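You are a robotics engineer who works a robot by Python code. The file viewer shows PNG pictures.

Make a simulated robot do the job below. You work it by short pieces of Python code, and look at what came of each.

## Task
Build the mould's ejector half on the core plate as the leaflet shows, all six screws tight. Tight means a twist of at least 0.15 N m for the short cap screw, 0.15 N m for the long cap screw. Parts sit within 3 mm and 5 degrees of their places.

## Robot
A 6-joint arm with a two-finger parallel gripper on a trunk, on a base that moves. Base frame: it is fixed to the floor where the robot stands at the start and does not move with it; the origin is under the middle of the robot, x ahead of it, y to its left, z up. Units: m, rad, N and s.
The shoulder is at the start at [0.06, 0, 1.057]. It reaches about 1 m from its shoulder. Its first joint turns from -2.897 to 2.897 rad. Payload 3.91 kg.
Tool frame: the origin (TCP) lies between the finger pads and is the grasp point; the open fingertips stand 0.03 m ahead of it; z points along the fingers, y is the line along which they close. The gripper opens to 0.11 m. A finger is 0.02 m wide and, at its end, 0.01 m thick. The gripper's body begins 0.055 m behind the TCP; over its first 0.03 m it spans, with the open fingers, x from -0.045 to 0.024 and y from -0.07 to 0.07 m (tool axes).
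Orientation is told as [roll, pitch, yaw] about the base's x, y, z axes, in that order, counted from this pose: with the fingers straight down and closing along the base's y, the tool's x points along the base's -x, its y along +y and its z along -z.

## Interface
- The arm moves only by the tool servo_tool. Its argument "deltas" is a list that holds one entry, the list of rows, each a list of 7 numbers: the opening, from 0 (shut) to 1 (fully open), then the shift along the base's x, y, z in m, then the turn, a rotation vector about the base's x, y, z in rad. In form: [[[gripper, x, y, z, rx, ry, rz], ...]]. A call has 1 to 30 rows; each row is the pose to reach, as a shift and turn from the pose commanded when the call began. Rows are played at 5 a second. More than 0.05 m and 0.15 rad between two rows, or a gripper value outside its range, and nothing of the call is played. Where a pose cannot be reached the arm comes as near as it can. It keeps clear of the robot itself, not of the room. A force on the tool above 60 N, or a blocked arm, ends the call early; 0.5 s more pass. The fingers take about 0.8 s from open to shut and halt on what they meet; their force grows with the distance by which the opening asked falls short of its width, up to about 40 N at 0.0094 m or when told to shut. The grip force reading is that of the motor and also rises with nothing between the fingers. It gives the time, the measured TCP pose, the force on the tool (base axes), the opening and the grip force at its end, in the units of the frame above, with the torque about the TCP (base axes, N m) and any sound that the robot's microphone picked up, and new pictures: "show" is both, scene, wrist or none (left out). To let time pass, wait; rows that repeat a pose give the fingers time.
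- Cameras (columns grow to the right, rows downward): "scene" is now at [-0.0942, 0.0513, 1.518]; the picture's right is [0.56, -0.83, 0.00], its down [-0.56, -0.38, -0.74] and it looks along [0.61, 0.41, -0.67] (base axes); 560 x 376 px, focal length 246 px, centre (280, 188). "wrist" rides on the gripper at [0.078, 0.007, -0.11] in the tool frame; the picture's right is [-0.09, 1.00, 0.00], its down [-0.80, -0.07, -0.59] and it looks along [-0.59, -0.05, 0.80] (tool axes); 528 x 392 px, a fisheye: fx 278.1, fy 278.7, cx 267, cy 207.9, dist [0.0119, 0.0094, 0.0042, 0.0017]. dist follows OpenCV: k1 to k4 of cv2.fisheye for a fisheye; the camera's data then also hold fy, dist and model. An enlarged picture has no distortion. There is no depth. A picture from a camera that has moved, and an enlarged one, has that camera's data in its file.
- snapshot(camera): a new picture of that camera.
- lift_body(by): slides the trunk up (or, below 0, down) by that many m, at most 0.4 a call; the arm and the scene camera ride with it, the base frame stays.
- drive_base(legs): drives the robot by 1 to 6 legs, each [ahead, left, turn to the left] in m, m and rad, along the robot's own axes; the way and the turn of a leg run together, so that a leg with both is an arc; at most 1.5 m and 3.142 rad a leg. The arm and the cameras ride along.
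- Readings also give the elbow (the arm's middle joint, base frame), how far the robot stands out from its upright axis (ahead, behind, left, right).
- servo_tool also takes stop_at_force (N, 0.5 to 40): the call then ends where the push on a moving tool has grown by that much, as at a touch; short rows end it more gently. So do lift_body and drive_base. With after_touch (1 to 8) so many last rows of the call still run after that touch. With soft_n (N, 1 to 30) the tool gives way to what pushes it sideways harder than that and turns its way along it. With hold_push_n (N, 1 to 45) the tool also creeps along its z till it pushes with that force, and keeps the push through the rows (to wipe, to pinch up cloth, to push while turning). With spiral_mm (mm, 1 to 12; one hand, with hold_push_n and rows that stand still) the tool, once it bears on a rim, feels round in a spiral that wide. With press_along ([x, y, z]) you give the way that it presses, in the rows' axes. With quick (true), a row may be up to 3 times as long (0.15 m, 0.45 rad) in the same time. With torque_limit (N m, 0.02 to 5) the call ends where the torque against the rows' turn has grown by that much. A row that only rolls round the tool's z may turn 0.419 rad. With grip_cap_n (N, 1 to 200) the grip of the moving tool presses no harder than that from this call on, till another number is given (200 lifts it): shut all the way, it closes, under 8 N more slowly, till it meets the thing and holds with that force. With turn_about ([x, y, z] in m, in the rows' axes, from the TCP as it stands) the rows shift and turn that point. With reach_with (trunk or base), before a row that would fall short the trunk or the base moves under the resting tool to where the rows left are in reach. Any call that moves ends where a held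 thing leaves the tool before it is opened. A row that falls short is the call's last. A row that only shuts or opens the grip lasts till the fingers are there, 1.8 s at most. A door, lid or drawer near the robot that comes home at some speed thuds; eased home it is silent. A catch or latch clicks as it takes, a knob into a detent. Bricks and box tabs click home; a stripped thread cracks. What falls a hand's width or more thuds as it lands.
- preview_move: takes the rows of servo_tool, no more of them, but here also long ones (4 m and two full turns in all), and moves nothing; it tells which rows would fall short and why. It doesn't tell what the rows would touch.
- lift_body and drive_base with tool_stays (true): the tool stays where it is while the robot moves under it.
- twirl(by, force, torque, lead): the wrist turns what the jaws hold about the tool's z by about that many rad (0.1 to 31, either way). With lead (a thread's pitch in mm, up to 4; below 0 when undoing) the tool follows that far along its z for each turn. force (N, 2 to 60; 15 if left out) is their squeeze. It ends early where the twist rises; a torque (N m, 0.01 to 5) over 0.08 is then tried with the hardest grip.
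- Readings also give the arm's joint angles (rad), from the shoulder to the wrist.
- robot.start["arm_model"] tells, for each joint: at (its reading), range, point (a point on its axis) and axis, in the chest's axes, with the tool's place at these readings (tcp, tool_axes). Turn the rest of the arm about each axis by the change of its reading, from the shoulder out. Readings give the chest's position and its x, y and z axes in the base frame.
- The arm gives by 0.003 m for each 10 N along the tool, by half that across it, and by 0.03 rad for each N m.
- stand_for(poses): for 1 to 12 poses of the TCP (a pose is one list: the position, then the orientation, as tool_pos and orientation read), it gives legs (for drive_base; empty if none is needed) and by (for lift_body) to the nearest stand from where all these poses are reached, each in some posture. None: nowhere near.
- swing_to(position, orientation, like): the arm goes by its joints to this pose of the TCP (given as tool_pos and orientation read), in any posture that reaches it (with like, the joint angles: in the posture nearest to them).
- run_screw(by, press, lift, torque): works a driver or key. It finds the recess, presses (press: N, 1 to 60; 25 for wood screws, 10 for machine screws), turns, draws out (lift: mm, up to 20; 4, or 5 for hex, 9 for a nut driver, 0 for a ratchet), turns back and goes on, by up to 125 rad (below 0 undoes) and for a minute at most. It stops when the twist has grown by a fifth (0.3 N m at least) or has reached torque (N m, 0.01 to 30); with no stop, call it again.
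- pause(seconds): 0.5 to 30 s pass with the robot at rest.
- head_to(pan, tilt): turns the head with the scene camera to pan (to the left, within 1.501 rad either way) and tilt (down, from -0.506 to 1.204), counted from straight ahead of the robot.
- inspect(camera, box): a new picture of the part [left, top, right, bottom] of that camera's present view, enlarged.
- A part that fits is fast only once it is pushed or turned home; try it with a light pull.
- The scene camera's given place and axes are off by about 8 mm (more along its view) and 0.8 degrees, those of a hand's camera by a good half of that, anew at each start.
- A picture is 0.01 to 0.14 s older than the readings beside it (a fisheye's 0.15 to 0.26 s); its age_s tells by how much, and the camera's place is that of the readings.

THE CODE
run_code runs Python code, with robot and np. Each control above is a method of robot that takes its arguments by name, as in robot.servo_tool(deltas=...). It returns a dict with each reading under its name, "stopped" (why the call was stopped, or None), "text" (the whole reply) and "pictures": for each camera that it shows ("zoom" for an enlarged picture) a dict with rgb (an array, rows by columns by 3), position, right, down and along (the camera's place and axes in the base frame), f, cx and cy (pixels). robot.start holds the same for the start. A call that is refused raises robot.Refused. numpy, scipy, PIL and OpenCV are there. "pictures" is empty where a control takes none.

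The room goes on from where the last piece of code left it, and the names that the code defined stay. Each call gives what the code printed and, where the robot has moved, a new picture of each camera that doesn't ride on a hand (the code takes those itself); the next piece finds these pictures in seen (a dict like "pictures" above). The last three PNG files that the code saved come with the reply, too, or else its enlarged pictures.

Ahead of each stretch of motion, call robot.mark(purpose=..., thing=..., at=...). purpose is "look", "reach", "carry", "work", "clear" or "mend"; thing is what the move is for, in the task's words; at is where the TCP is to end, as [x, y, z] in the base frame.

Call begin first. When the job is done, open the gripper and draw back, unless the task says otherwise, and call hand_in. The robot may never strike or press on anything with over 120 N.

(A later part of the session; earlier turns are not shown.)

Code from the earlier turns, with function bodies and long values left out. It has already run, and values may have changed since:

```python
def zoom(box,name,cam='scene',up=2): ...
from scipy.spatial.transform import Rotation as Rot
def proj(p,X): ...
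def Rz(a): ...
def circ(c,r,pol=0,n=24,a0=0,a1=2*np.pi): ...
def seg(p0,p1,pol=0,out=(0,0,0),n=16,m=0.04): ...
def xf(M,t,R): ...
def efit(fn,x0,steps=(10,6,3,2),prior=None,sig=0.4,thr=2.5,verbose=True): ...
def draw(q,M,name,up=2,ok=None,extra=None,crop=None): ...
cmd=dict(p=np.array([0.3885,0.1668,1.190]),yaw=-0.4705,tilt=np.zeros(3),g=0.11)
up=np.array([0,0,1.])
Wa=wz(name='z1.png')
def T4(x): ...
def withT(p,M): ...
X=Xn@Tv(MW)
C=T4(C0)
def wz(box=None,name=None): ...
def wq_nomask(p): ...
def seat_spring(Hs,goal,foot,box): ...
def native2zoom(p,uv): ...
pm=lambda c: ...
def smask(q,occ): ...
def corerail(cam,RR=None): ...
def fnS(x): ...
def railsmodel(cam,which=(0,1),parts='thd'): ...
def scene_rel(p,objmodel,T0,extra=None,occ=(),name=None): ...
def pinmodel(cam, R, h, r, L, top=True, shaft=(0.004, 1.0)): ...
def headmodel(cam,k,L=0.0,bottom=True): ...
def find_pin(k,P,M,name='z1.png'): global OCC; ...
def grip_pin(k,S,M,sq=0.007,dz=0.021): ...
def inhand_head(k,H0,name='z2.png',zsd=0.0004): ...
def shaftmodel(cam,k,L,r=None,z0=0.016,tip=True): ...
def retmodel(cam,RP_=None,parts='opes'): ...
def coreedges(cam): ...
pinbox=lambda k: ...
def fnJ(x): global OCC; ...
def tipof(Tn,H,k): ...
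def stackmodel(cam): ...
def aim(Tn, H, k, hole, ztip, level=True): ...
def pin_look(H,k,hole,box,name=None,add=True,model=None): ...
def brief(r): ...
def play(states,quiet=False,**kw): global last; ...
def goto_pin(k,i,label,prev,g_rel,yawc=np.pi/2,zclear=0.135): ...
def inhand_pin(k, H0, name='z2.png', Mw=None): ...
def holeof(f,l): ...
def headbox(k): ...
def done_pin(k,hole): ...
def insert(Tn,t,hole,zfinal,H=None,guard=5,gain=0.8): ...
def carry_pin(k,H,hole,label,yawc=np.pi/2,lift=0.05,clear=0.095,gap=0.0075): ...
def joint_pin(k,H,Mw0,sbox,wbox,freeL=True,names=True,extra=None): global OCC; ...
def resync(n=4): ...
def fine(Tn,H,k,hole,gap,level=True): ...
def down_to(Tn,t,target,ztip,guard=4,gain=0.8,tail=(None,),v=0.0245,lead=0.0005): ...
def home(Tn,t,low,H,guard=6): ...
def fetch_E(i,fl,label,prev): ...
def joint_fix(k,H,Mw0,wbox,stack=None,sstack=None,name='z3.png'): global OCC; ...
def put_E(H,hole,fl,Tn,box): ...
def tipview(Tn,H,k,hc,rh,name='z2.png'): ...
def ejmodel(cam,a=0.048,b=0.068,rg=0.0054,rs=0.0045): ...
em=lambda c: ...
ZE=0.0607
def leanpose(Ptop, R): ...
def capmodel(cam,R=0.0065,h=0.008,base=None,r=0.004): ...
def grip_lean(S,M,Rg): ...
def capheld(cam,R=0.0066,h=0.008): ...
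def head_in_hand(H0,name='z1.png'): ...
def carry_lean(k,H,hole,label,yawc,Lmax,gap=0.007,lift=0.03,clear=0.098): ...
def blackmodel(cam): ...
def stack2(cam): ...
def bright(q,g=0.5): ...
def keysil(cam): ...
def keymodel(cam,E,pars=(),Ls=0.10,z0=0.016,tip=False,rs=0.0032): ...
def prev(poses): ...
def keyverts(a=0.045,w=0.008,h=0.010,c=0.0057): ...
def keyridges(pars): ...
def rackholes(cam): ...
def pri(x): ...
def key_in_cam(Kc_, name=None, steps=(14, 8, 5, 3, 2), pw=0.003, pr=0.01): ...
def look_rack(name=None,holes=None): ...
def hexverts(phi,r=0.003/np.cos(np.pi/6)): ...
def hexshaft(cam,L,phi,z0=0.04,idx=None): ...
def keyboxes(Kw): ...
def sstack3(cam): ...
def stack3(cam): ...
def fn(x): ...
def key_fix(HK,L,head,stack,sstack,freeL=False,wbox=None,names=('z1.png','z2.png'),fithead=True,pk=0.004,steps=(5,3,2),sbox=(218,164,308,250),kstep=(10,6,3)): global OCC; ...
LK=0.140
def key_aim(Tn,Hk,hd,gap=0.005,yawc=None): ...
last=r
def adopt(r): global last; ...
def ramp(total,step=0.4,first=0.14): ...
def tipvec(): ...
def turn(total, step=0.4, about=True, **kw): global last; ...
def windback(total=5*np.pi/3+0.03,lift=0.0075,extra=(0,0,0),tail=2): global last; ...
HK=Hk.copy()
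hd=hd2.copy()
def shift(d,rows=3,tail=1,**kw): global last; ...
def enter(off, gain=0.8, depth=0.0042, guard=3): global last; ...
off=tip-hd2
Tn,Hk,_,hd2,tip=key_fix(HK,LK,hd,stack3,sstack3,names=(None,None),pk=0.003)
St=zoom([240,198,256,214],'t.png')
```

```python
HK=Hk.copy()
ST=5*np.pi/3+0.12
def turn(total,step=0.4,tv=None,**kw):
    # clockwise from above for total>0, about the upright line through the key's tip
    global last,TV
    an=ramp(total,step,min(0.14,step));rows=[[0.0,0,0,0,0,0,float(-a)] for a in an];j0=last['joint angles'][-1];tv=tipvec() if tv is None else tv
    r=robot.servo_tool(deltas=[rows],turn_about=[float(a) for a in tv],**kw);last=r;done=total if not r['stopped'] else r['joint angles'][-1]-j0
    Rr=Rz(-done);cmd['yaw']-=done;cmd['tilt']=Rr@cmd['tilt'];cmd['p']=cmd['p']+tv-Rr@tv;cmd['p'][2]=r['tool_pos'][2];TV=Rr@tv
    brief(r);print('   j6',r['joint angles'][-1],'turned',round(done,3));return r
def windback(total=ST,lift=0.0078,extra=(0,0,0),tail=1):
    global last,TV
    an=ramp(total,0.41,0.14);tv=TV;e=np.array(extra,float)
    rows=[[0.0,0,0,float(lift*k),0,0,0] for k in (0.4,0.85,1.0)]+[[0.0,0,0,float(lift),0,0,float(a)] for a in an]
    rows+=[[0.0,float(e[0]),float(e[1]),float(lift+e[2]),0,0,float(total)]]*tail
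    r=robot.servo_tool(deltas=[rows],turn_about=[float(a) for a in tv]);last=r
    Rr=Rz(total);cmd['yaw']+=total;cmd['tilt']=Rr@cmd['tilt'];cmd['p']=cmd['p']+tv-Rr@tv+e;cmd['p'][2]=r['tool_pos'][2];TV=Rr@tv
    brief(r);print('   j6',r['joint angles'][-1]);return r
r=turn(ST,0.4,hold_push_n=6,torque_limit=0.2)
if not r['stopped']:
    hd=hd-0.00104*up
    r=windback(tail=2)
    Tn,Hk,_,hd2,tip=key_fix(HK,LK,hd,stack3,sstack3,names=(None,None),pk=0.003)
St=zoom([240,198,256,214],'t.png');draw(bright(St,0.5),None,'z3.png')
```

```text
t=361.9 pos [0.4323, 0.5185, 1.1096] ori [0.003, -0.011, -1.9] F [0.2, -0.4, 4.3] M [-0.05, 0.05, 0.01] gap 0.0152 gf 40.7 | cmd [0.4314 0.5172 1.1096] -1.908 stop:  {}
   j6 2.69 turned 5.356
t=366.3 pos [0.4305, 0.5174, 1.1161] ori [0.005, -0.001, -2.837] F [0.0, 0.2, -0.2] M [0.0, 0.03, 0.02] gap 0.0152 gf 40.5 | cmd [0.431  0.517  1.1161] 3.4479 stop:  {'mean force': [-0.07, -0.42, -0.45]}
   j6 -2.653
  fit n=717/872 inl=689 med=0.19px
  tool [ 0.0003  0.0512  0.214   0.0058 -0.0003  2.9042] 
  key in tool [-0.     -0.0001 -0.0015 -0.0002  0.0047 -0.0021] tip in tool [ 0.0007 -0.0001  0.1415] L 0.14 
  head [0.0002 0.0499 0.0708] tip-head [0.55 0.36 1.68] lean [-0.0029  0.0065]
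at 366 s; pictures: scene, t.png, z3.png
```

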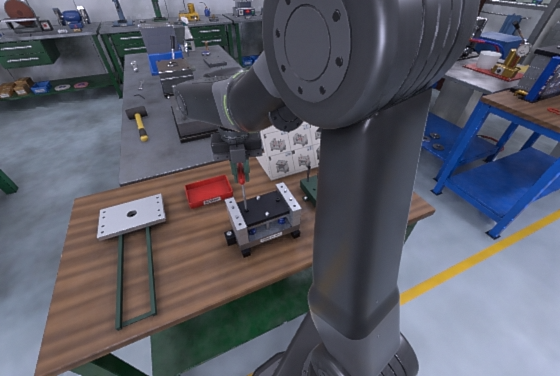

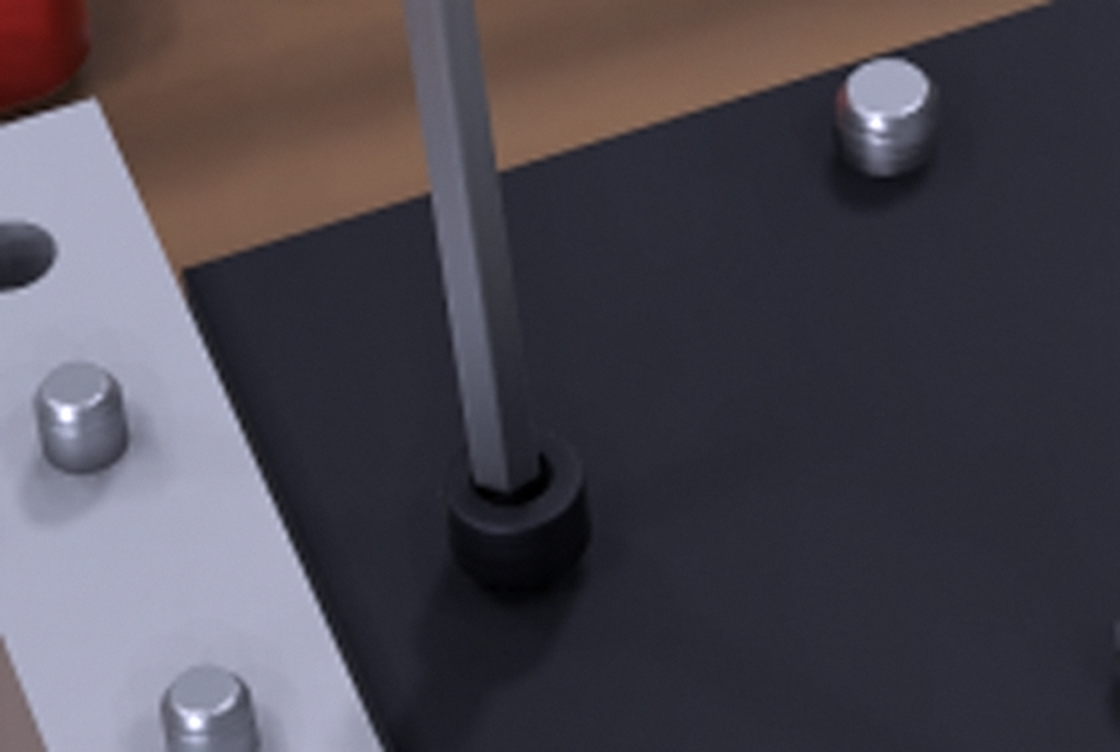

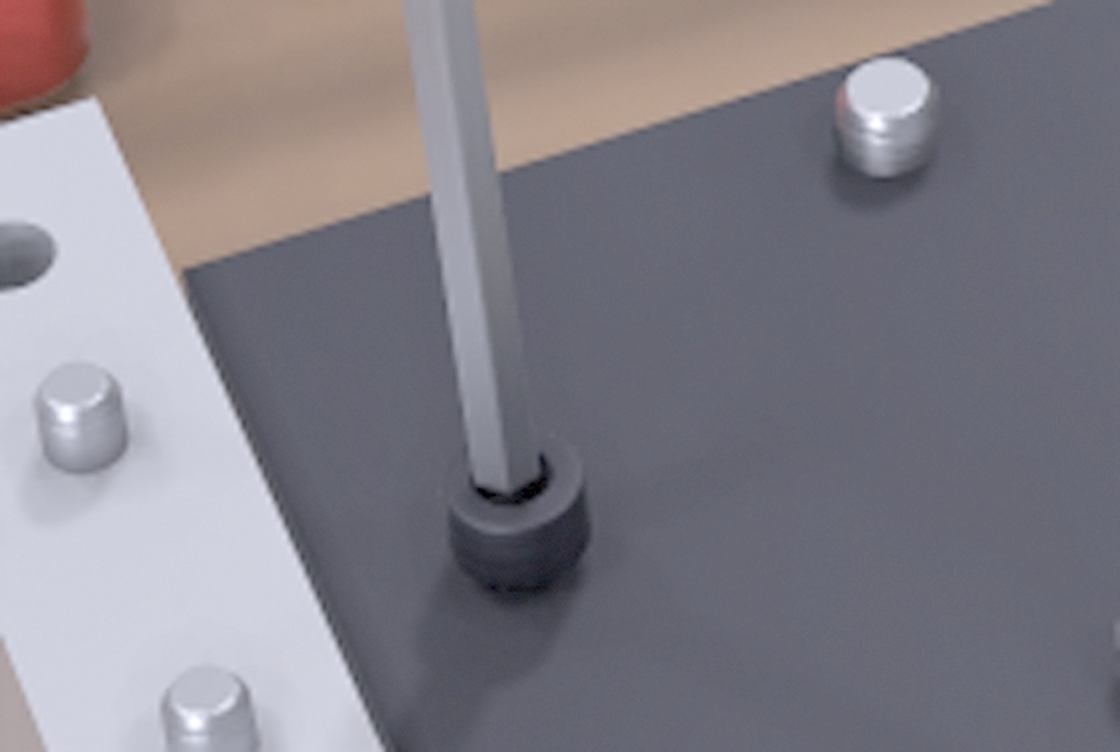

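```python
def enter(off,gain=0.8,push=4,n=4):
    global last
    d=C[:3,:3]@np.r_[-off[:2]*gain,0]
    r=robot.servo_tool(deltas=[[[0.0,float(d[0]),float(d[1]),0,0,0,0]]*n],hold_push_n=push);last=r;cmd['p']=cmd['p']+d;cmd['p'][2]=r['tool_pos'][2];brief(r);return r
def kfix(names=(None,None),pk=0.003):
    global HK,Tn,tip,hd
    Tn,HK,_,h2,tip=key_fix(HK,LK,hd,KST[0],KST[1],names=names,pk=pk);hd=np.r_[0.7*hd[:2]+0.3*h2[:2],0.5*(hd[2]+h2[2])];return tip-hd
KST=(stack3,sstack3);HK=Hk.copy();hd=np.array([0.0002,0.05,0.0709])
r=enter(tip-hd);off=kfix()
if off[2]<-0.0025:
    r=turn(ST,0.4,hold_push_n=6,torque_limit=0.2)
    if not r['stopped']:
        hd=hd-0.00104*up;r=windback(tail=2);off=kfix()
St=zoom([240,198,256,214],'t.png');draw(bright(St,0.5),None,'z3.png')
```

```text
t=367.5 pos [0.4326, 0.5178, 1.111] ori [0.007, -0.002, -2.841] F [0.0, -0.5, -0.9] M [0.0, 0.0, -0.01] gap 0.0152 gf 40.4 | cmd [0.4307 0.5166 1.111 ] 3.4479 stop:  {'mean force': [0.25, -0.01, -0.4]}
  fit n=715/872 inl=687 med=0.19px
  tool [-0.0007  0.051   0.2097  0.0053  0.0007  2.9003] 
  key in tool [ 0.     -0.0001 -0.0016 -0.0004  0.0012 -0.0019] tip in tool [ 0.0002 -0.0001  0.1416] L 0.14 
  head [0.0003 0.0501 0.071 ] tip-head [-0.84  0.16 -2.9 ] lean [-0.0007  0.0053]
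t=371.6 pos [0.4312, 0.517, 1.1088] ori [0.007, 0.0, -1.912] F [0.6, 0.5, 3.8] M [0.05, -0.17, 0.05] gap 0.0152 gf 39.9 | cmd [0.4301 0.5162 1.1088] -1.908 stop:  {}
   j6 2.705 turned 5.356
t=375.9 pos [0.4327, 0.5173, 1.1154] ori [0.007, -0.003, -2.832] F [-0.4, -0.1, -0.4] M [0.03, -0.01, 0.06] gap 0.0152 gf 40.2 | cmd [0.4307 0.5166 1.1154] 3.4479 stop:  {'mean force': [-0.46, -0.27, -0.7]}
   j6 -2.658
  fit n=715/872 inl=694 med=0.19px
  tool [-0.0002  0.0513  0.2137  0.0046 -0.001   2.8978] 
  key in tool [-0.0001 -0.0001 -0.0015  0.0029  0.0026 -0.0015] tip in tool [0.0004 0.0003 0.1414] L 0.14 
  head [0.0002 0.05   0.0696] tip-head [-0.41  0.32  2.62] lean [0.0002 0.0078]
at 376 s; pictures: scene, t.png, z3.png
```

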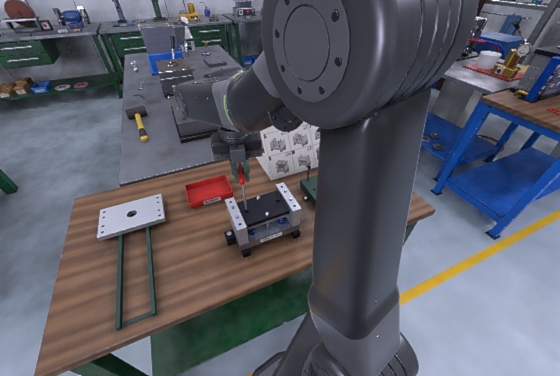

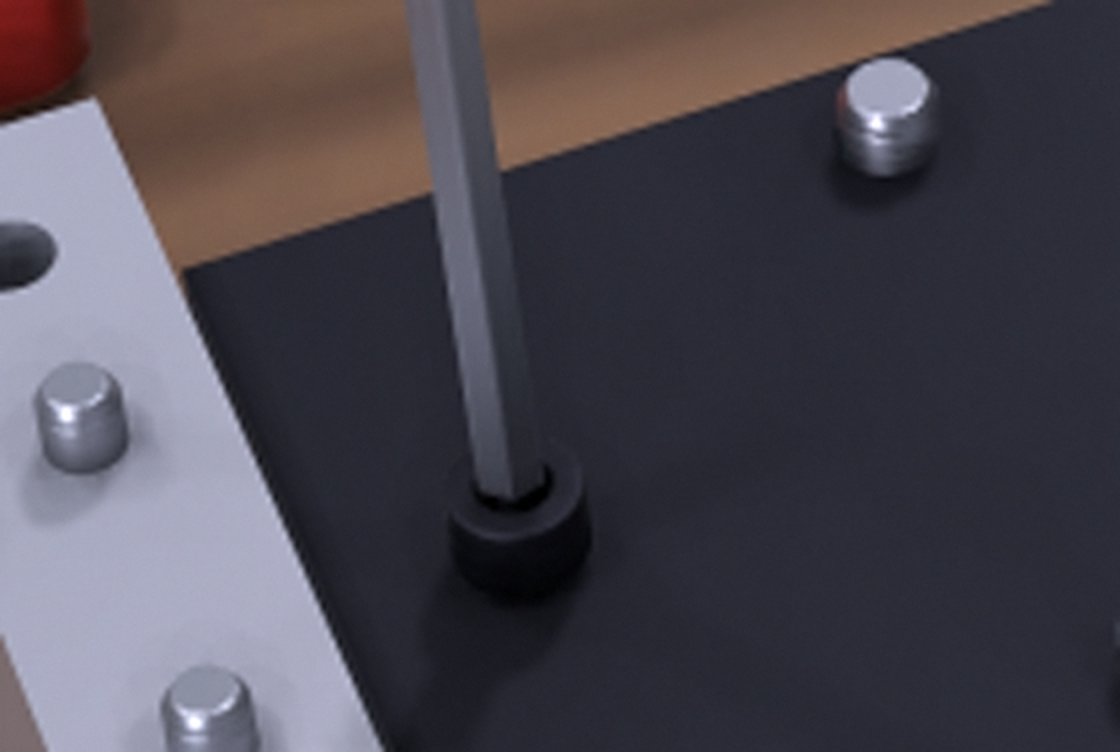

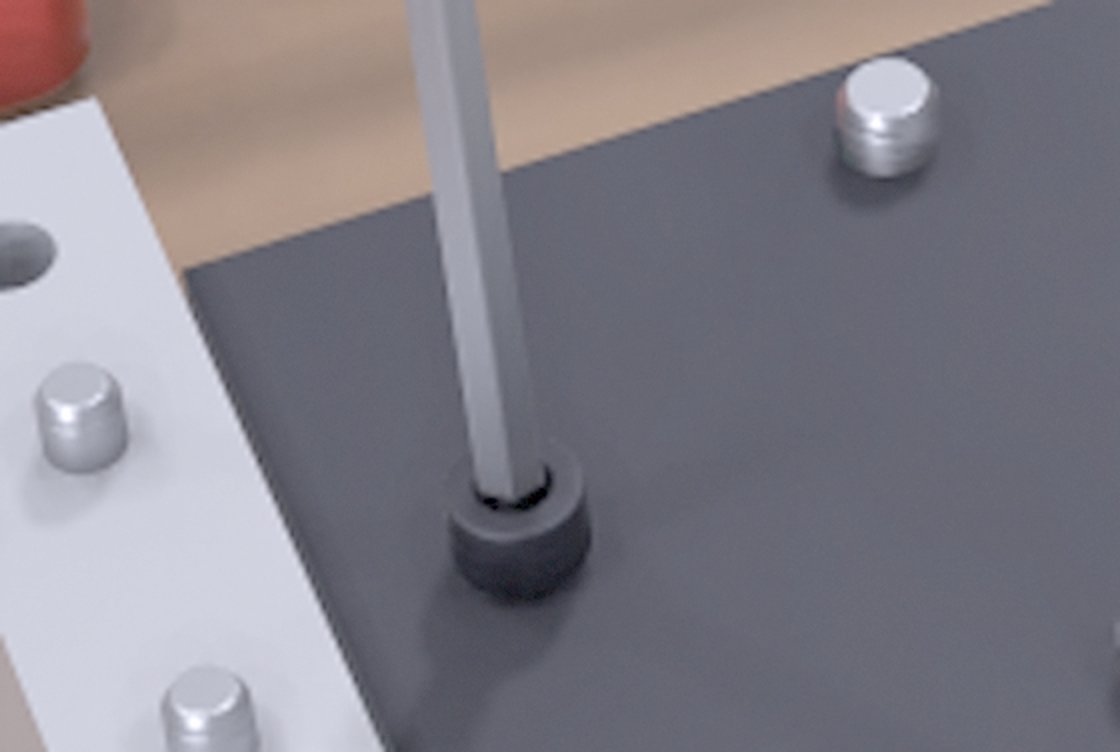

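```python
def turn(total,step=0.4,tv=None,an=None,**kw):
    # clockwise from above for total>0, about the upright line through the key's tip
    global last,TV
    an=ramp(total,step,min(0.14,step)) if an is None else an
    rows=[[0.0,0,0,0,0,0,float(-a)] for a in an];j0=last['joint angles'][-1];tv=tipvec() if tv is None else tv
    r=robot.servo_tool(deltas=[rows],turn_about=[float(a) for a in tv],**kw);last=r;done=total if not r['stopped'] else r['joint angles'][-1]-j0
    Rr=Rz(-done);cmd['yaw']-=done;cmd['tilt']=Rr@cmd['tilt'];cmd['p']=cmd['p']+tv-Rr@tv;cmd['p'][2]=r['tool_pos'][2];TV=Rr@tv
    brief(r);print('   j6',r['joint angles'][-1],'turned',round(done,3),r['stopped'] or '');return r
r=enter(off,gain=0.5,n=5);off=kfix()
if off[2]<-0.0025:
    st=np.r_[0.14,0.28,0.36,0.36,0.36,0.36,0.3,0.22,0.17,np.ones(21)*0.13];an=np.cumsum(st)*ST/st.sum()
    r=turn(ST,an=an,hold_push_n=6,torque_limit=0.25);print(r['text'])
St=zoom([240,198,256,214],'t.png');draw(bright(St,0.5),None,'z3.png')
```

```text
t=377.3 pos [0.43, 0.518, 1.1087] ori [0.005, 0.001, -2.835] F [-0.1, 0.4, 3.5] M [-0.01, -0.03, -0.02] gap 0.0152 gf 40.6 | cmd [0.431  0.5166 1.1087] 3.4479 stop:  {'mean force': [0.01, 0.18, 0.45]}
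  fit n=712/872 inl=691 med=0.18px
  tool [-0.      0.0509  0.2076  0.006  -0.0012  2.9051] 
  key in tool [-0.0001 -0.0001 -0.0014  0.0011  0.0035 -0.002 ] tip in tool [0.0006 0.0001 0.1414] L 0.14 
  head [0.0002 0.05   0.07  ] tip-head [-0.13 -0.07 -3.79] lean [-0.0006  0.0074]
t=384.0 pos [0.4309, 0.5179, 1.1085] ori [0.005, -0.008, -1.907] F [0.3, -0.4, 3.9] M [-0.01, -0.04, 0.0] gap 0.0152 gf 40.4 | cmd [0.4309 0.5157 1.1085] -1.908 stop:  {}
   j6 2.702 turned 5.356 
clock: 384.0
tool_pos: [0.4309, 0.5179, 1.1085]
orientation: [0.005, -0.008, -1.907]
contact_force: [0.3, -0.4, 3.9]
moment: [-0.01, -0.04, 0.0]
finger_gap: 0.0152
finger_force: 40.4
joint angles: [-1.26, 0.398, 0.0, 1.489, -0.007, 1.257, 2.702]
elbow: [0.1539, 0.3299, 1.4739]
joints allow a turn about the tool's z of: [0.175, -5.585]
trunk travel left (down, up): [-0.472, 0.068]
robot x, y, heading: [0.0175, 0.2721, -0.472]
stands out: [0.318, 0.28, 0.509, 0.28]
chest position: [0.016, 0.2744, 1.0556]
chest axes: [[0.8919, -0.4522, 0.0002], [0.4522, 0.8919, -0.001], [0.0003, 0.001, 1.0]]
head pan, tilt: [0.593, 0.735]
at 384 s; pictures: scene, t.png, z3.png
```

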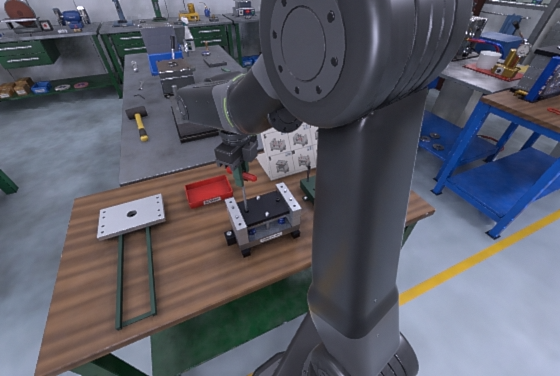

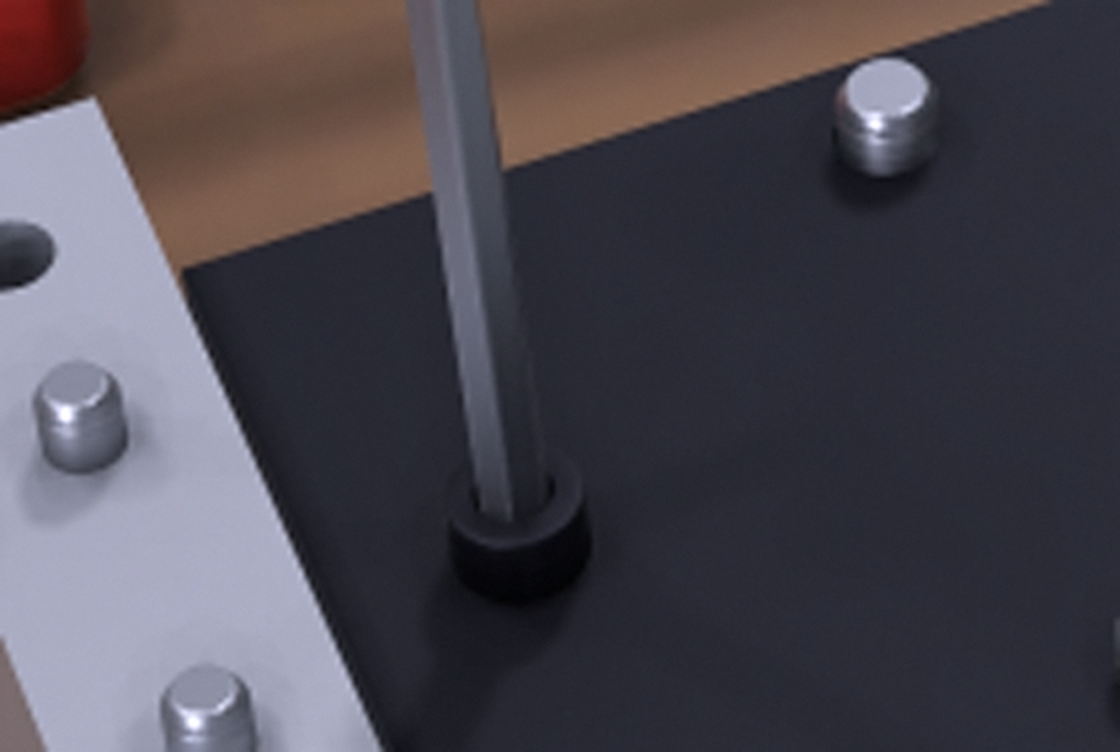

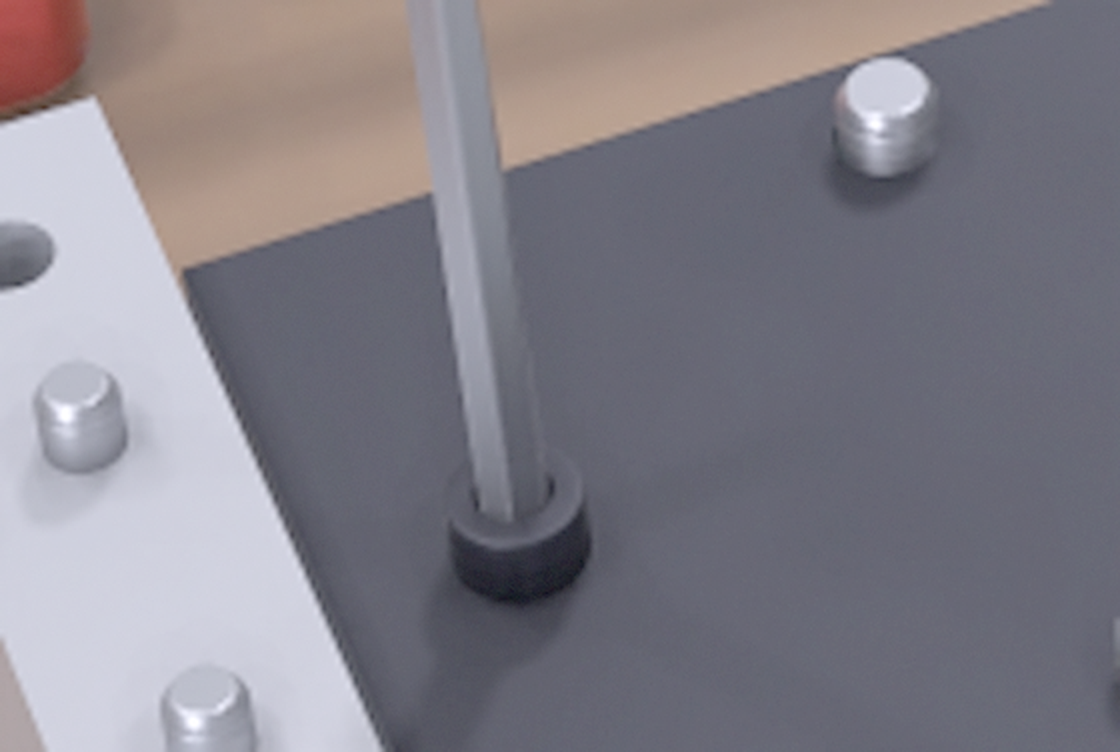

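```python
hd=hd-0.00104*up;r=windback(tail=2);off=kfix(names=(None,'z2.png'))
St=zoom([240,198,256,214],'t.png');draw(bright(St,0.5),None,'z3.png')
```

```text
t=388.2 pos [0.4314, 0.5171, 1.1139] ori [-0.001, -0.002, -2.838] F [0.2, 0.6, -0.5] M [0.01, -0.01, -0.02] gap 0.0152 gf 40.0 | cmd [0.431  0.5166 1.1139] 3.4479 stop:  {'mean force': [-0.02, -0.07, -0.63]}
   j6 -2.66
  fit n=714/872 inl=691 med=0.19px
  tool [-0.0017  0.0502  0.2127 -0.0013  0.0005  2.9005] 
  key in tool [-0.0001 -0.0001 -0.0014  0.0018  0.0048 -0.0022] tip in tool [0.0007 0.0002 0.1414] L 0.14 
  head [0.0002 0.0499 0.0687] tip-head [-1.11  0.07  2.66] lean [-0.0049  0.0018]
at 388 s; pictures: scene, z2.png, t.png, z3.png
```

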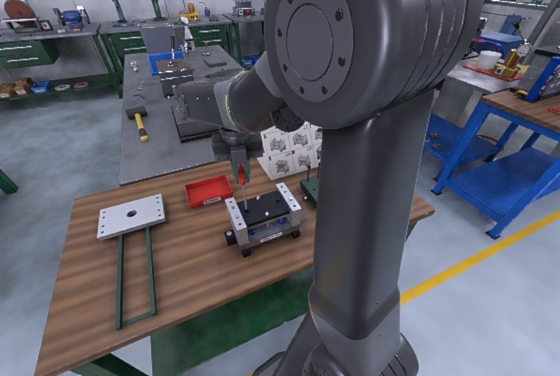

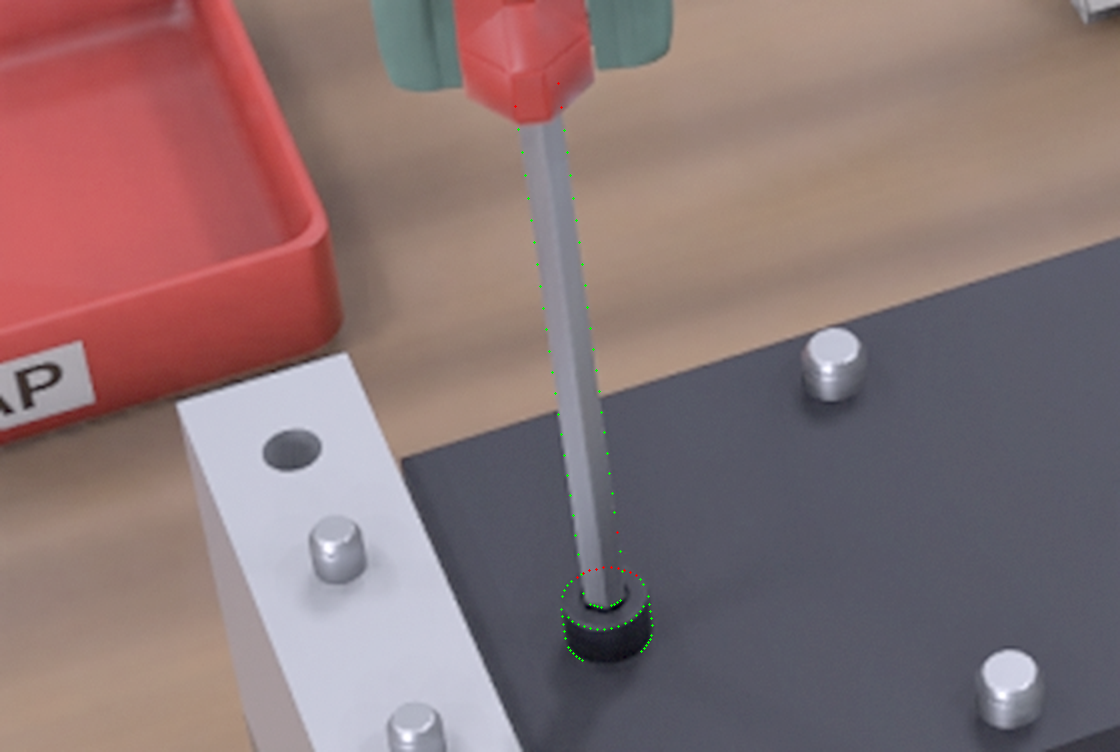

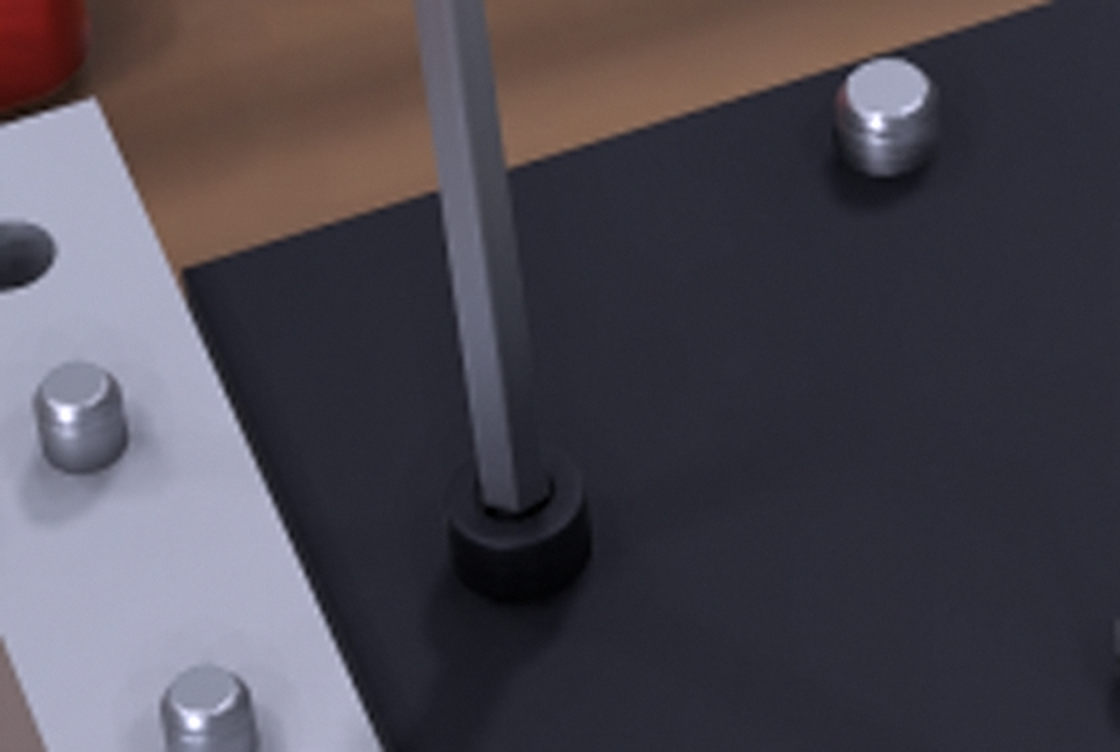

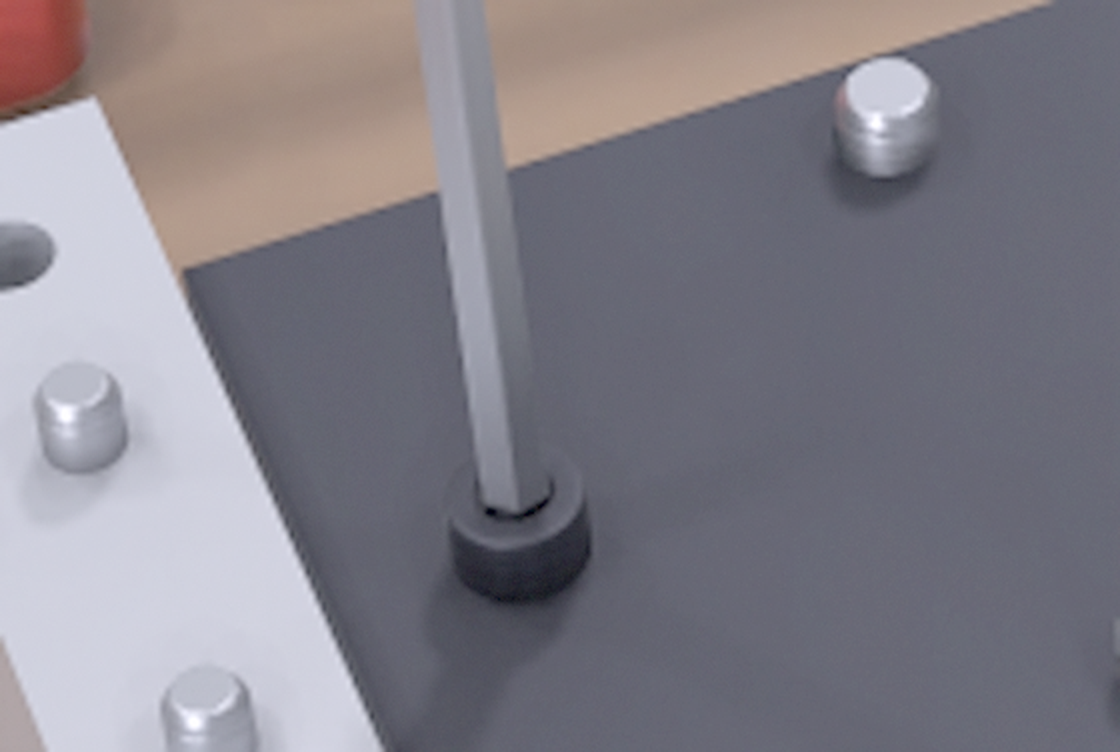

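```python
r=enter(off,gain=0.7,n=5);off=kfix()
if off[2]<-0.0025:
    st=np.r_[0.08,np.ones(28)*0.13,0.08];an=np.cumsum(st)
    r=turn(an[-1],an=an,hold_push_n=6,torque_limit=0.25);print(r['text'])
St=zoom([240,198,256,214],'t.png');draw(bright(St,0.5),None,'z3.png')
```

```text
t=389.5 pos [0.4323, 0.517, 1.108] ori [-0.003, -0.003, -2.839] F [-1.0, 0.0, 1.1] M [0.02, 0.1, 0.0] gap 0.0152 gf 39.8 | cmd [0.4316 0.517  1.108 ] 3.4479 stop:  {'mean force': [-0.18, 0.06, 0.01]}
  fit n=716/872 inl=691 med=0.19px
  tool [-0.0009  0.05    0.207  -0.0029  0.0012  2.901 ] 
  key in tool [-0.     -0.0001 -0.0015  0.001   0.0023 -0.0024] tip in tool [0.0003 0.     0.1416] L 0.14 
  head [0.0002 0.0501 0.0687] tip-head [-0.55  0.12 -3.24] lean [-0.0039 -0.001 ]
t=396.0 pos [0.4319, 0.5188, 1.1068] ori [0.0, -0.013, -0.349] F [1.3, -0.9, 3.7] M [-0.12, -0.18, 0.02] gap 0.0152 gf 40.0 | cmd [0.4315 0.5178 1.1068] -0.3521 stop:  {}
   j6 1.147 turned 3.8 
clock: 396.0
tool_pos: [0.4319, 0.5188, 1.1068]
orientation: [0.0, -0.013, -0.349]
contact_force: [1.3, -0.9, 3.7]
moment: [-0.12, -0.18, 0.02]
finger_gap: 0.0152
finger_force: 40.0
joint angles: [-1.264, 0.394, 0.0, 1.497, -0.012, 1.243, 1.147]
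elbow: [0.1542, 0.3283, 1.4731]
joints allow a turn about the tool's z of: [1.745, -4.014]
trunk travel left (down, up): [-0.472, 0.068]
robot x, y, heading: [0.0175, 0.2721, -0.472]
stands out: [0.305, 0.28, 0.473, 0.28]
chest position: [0.0162, 0.2742, 1.0555]
chest axes: [[0.8919, -0.4522, -0.0001], [0.4522, 0.8919, -0.001], [0.0006, 0.0009, 1.0]]
head pan, tilt: [0.593, 0.735]
at 396 s; pictures: scene, t.png, z3.png
```

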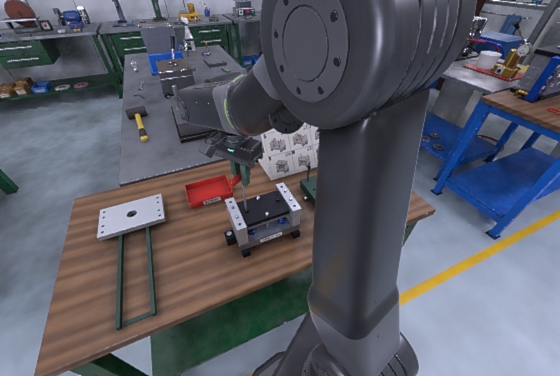

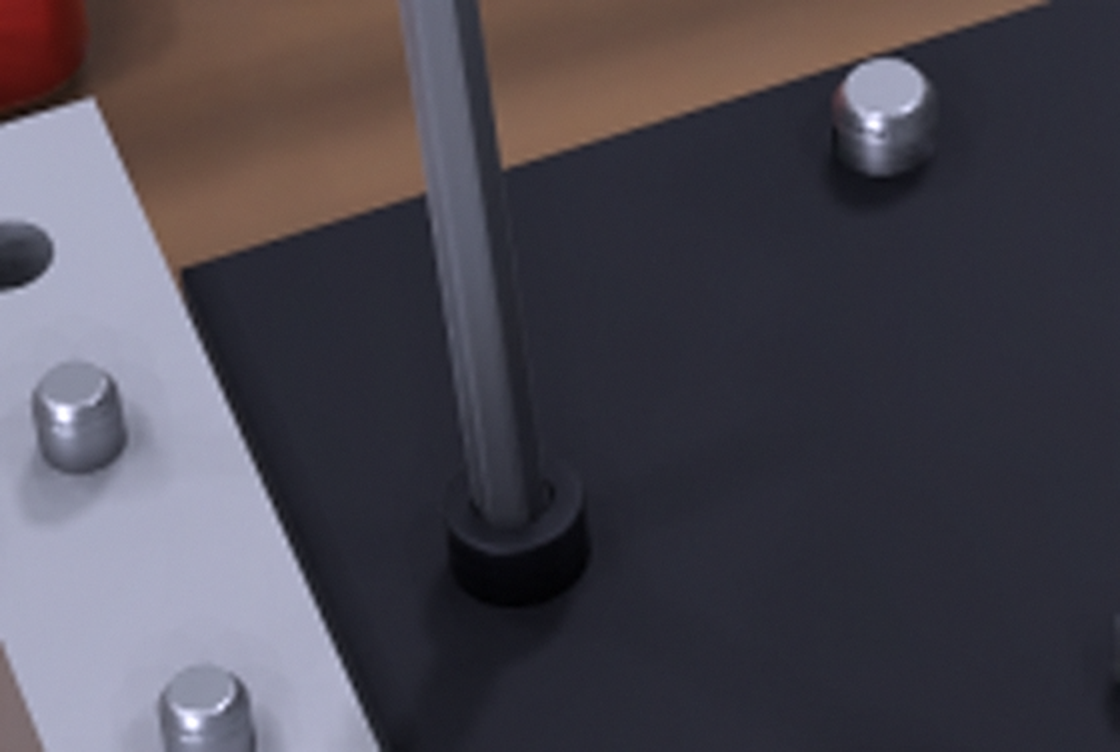

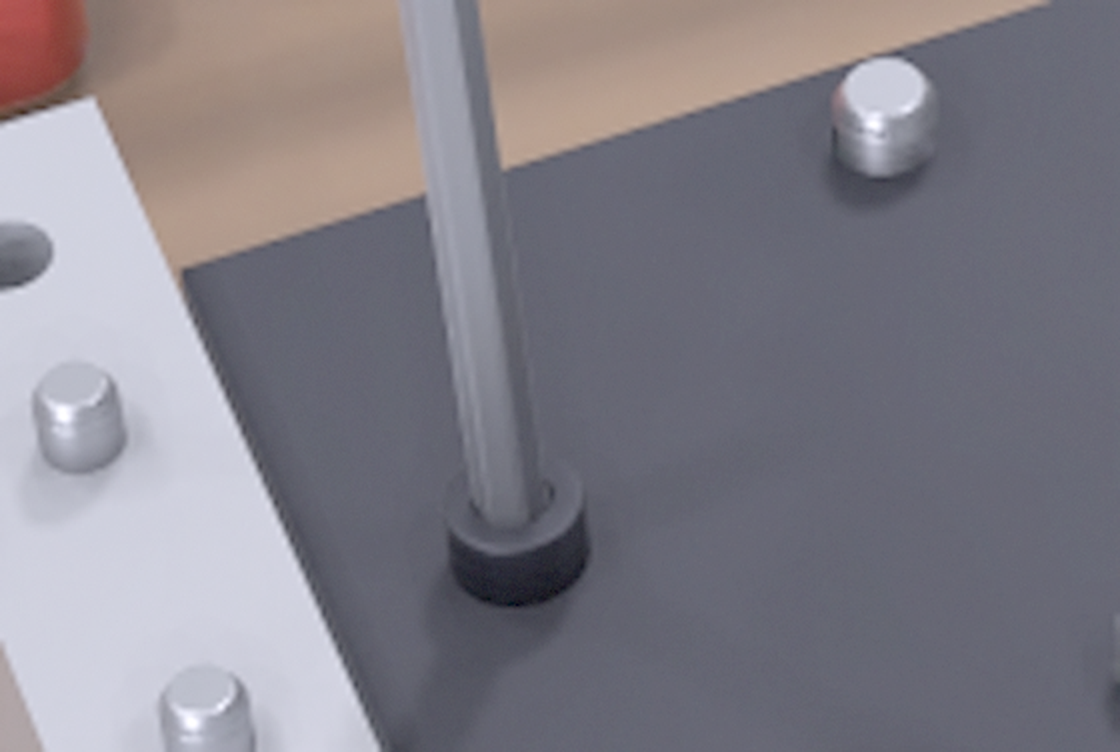

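```python
rem=ST-3.8;an=ramp(rem,0.13,0.08)
r=turn(rem,an=an,tv=TV,hold_push_n=6,torque_limit=0.25);print(r['text'][-400:])
hd=hd-0.001*up;off=kfix()
St=zoom([240,198,256,214],'t.png');draw(bright(St,0.5),None,'z3.png')
Sg=zoom([246,212,292,240],'t.png');draw(bright(Sg,0.6),None,'z2.png')
```

```text
t=399.7 pos [0.433, 0.518, 1.107] ori [-0.001, -0.01, -1.42] F [-0.9, -0.3, -0.8] M [0.0, 0.03, 0.0] gap 0.0152 gf 40.4 | cmd [0.4318 0.5175 1.107 ] -1.4201 stop: stopped in row 11: the torque grew by the amount asked; the commanded  {}
   j6 2.215 turned 1.068 stopped in row 11: the torque grew by the amount asked; the commanded pose is now the measured one
0.698, -5.236]
trunk travel left (down, up): [-0.472, 0.068]
robot x, y, heading: [0.0175, 0.2721, -0.472]
stands out: [0.32, 0.28, 0.502, 0.28]
chest position: [0.0162, 0.2746, 1.0554]
chest axes: [[0.892, -0.4521, 0.0], [0.4521, 0.892, -0.0013], [0.0006, 0.0012, 1.0]]
head pan, tilt: [0.593, 0.735]
stopped in row 11: the torque grew by the amount asked; the commanded pose is now the measured one
  fit n=681/872 inl=638 med=0.18px
  tool [ 0.0002  0.0509  0.2058  0.0026 -0.0093 -1.9763] 
  key in tool [-0.0001 -0.0001 -0.0012 -0.001   0.0038  0.0013] tip in tool [ 0.0007 -0.0002  0.1412] L 0.14 
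  head [0.0003 0.0501 0.0682] tip-head [-0.18  0.13 -3.59] lean [0.0007 0.0058]
at 400 s; pictures: scene, z3.png, t.png, z2.png
```

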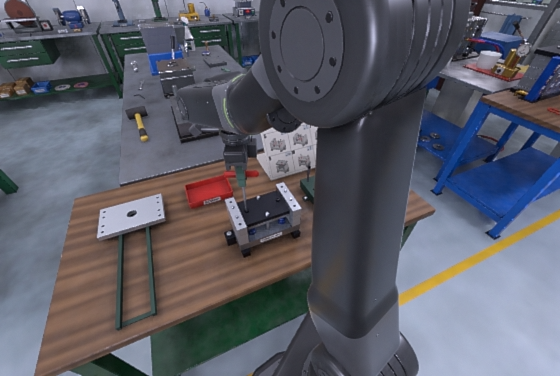

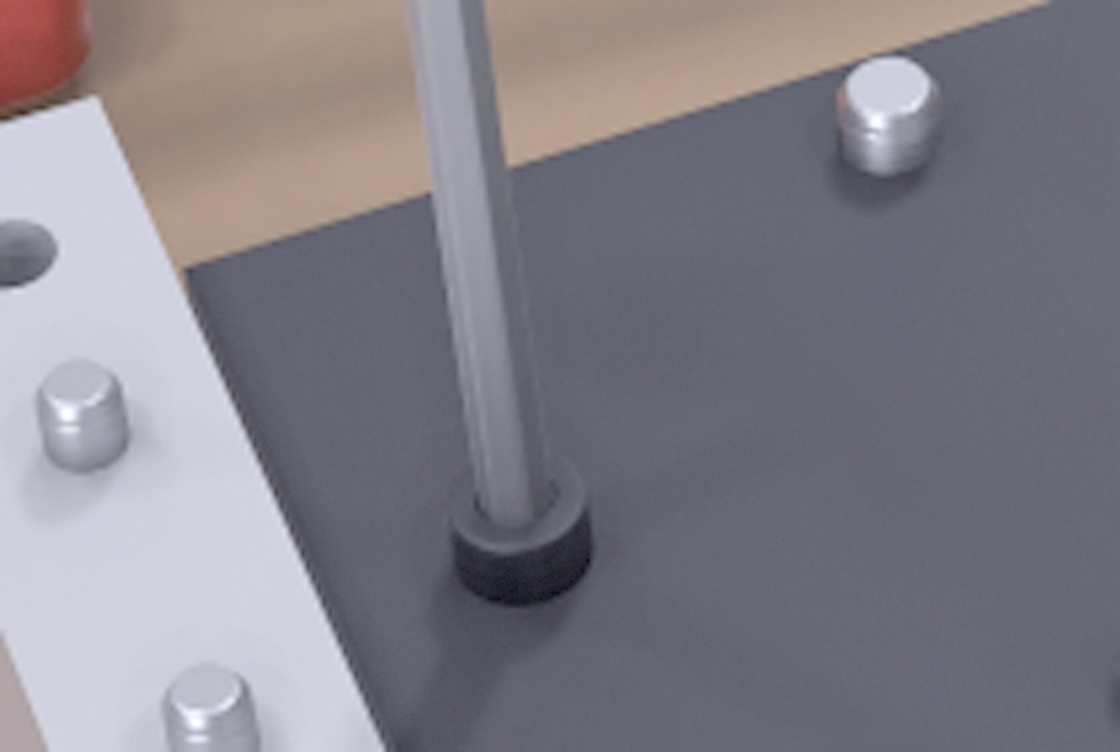

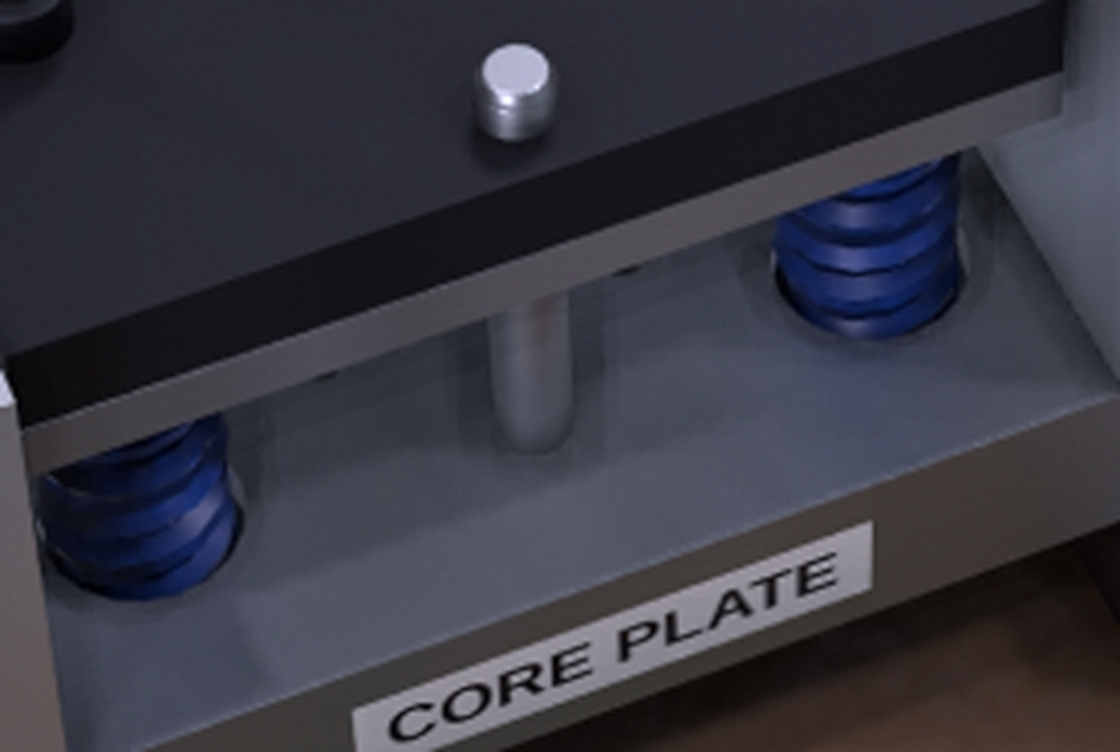

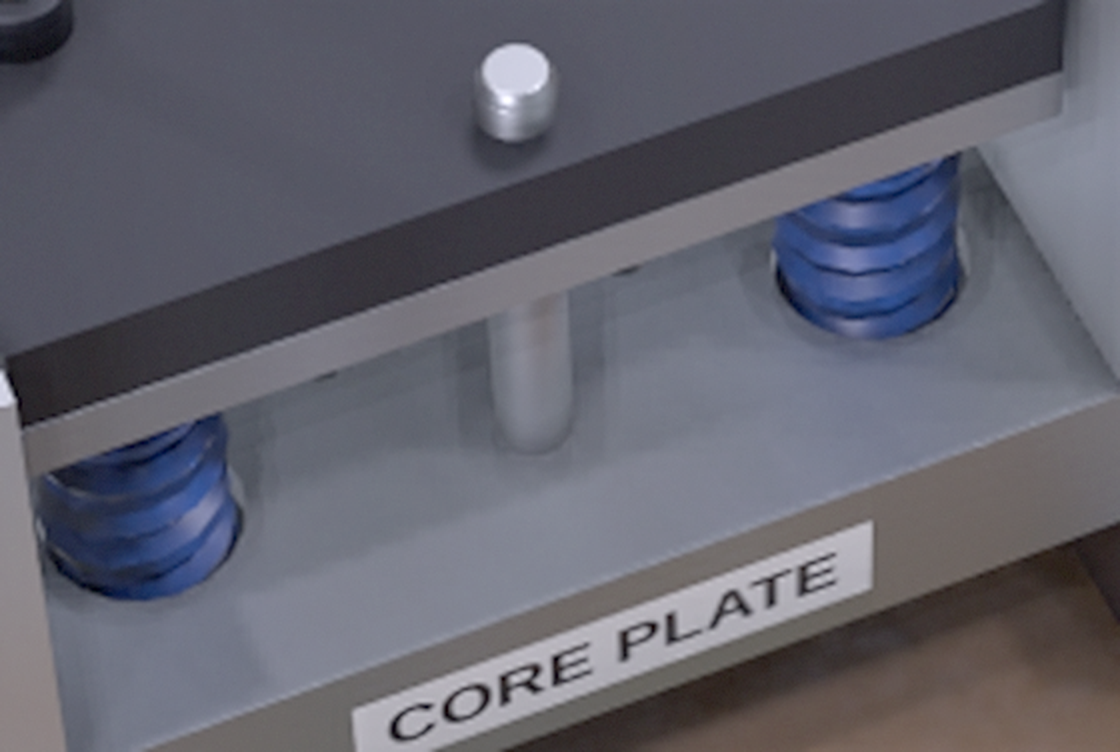

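```python
def adopt(r):
    global last
    last=r;R=Rot.from_euler('xyz',r['orientation']).as_matrix();yaw=np.arctan2(R[1,0]-R[0,1],R[0,0]+R[1,1]);yaw=cmd['yaw']+(yaw-cmd['yaw']+np.pi)%(2*np.pi)-np.pi
    cmd.update(p=np.array(r['tool_pos'],float),yaw=float(yaw),tilt=Rot.from_matrix(R@Rz(yaw).T).as_rotvec())
adopt(r)
an=np.r_[np.arange(1,6)*0.02,0.1]
r=turn(0.1,an=an,hold_push_n=6,torque_limit=0.45)
```

```text
t=401.5 pos [0.4311, 0.5178, 1.1073] ori [0.006, -0.005, -1.513] F [1.7, -0.3, 6.1] M [-0.03, 0.09, 0.31] gap 0.0152 gf 40.2 | cmd [0.4331 0.518  1.1073] -1.52 stop:  {}
   j6 2.307 turned 0.1
at 402 s; pictures: scene
```

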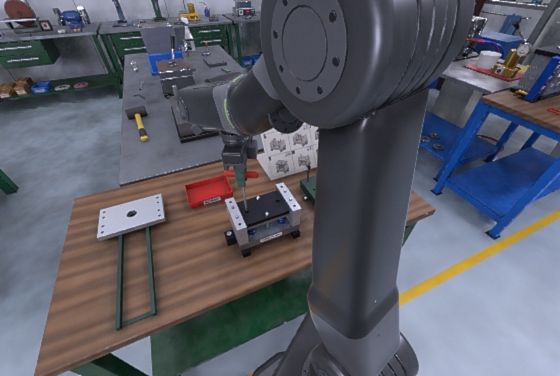

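```python
def socket_angle(c_,Mw,name=None,phi0=np.pi/6):
    # fit the hex of a socket seen by the wrist camera
    uv=proj(withT(Wa,Mw),c_);w_=wq_nomask(wz([uv[0]-14,uv[1]-14,uv[0]+14,uv[1]+14]));q=withT(w_,Mw)
    def fn(x):
        P_=c_+np.r_[x[:2],x[3]];cam=Mw[:3,3]-P_;a=np.arctan2(cam[1],cam[0]);V=hexverts(phi0+x[2],0.0036)+[0,0,-0.0005];V0=hexverts(phi0)
        o=[seg(V[k],V[(k+1)%6],0,V[k]+V[(k+1)%6],5,0.25) for k in range(6) if (V0[k]+V0[(k+1)%6])@[np.cos(a0),np.sin(a0),0]<0.001]
        o.append(circ((0,0,-0.0003),0.0064,0,20,a+np.pi-1.4,a+np.pi+1.4));o.append(circ((0,0,0),0.0037,0,10,a-1.2,a+1.2))
        return [(q,xf(np.vstack(o),P_,np.eye(3)))]
    cam=Mw[:3,3]-c_;a0=np.arctan2(cam[1],cam[0])
    x=efit(fn,np.zeros(4),steps=(14,8,5,3),prior=lambda x:x/[0.001,0.001,0.3,0.0005],thr=0.5,sig=1.0)
    if name:draw(bright(efit.V[0][0],0.45),efit.V[0][1],name,ok=efit.A[0][2])
    print('  socket',c_+np.r_[x[:2],x[3]],'angle',round(phi0+x[2],3));return c_+np.r_[x[:2],x[3]],phi0+x[2]
off=kfix();HS=[np.array([0.0002,0.05,ZE]),np.array([0.0002,-0.05,ZE])]
h2,phi2=socket_angle(np.array([0.0002,-0.05,0.0737]),Tn@X,'z1.png')
```

```text
fit n=681/872 inl=652 med=0.18px
  tool [-0.0006  0.0505  0.2057  0.0078 -0.0044 -2.0575] 
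  key in tool [-0.0001 -0.     -0.0011 -0.0025  0.0031  0.0026] tip in tool [ 0.0006 -0.0004  0.1411] L 0.14 
  head [0.0003 0.0501 0.0681] tip-head [-0.31  0.1  -3.54] lean [-0.0041  0.0036]
  fit n=27/45 inl=18 med=0.38px
  socket [ 0.0006 -0.0497  0.0737] angle 0.501
at 402 s; pictures: t.png, z1.png
```

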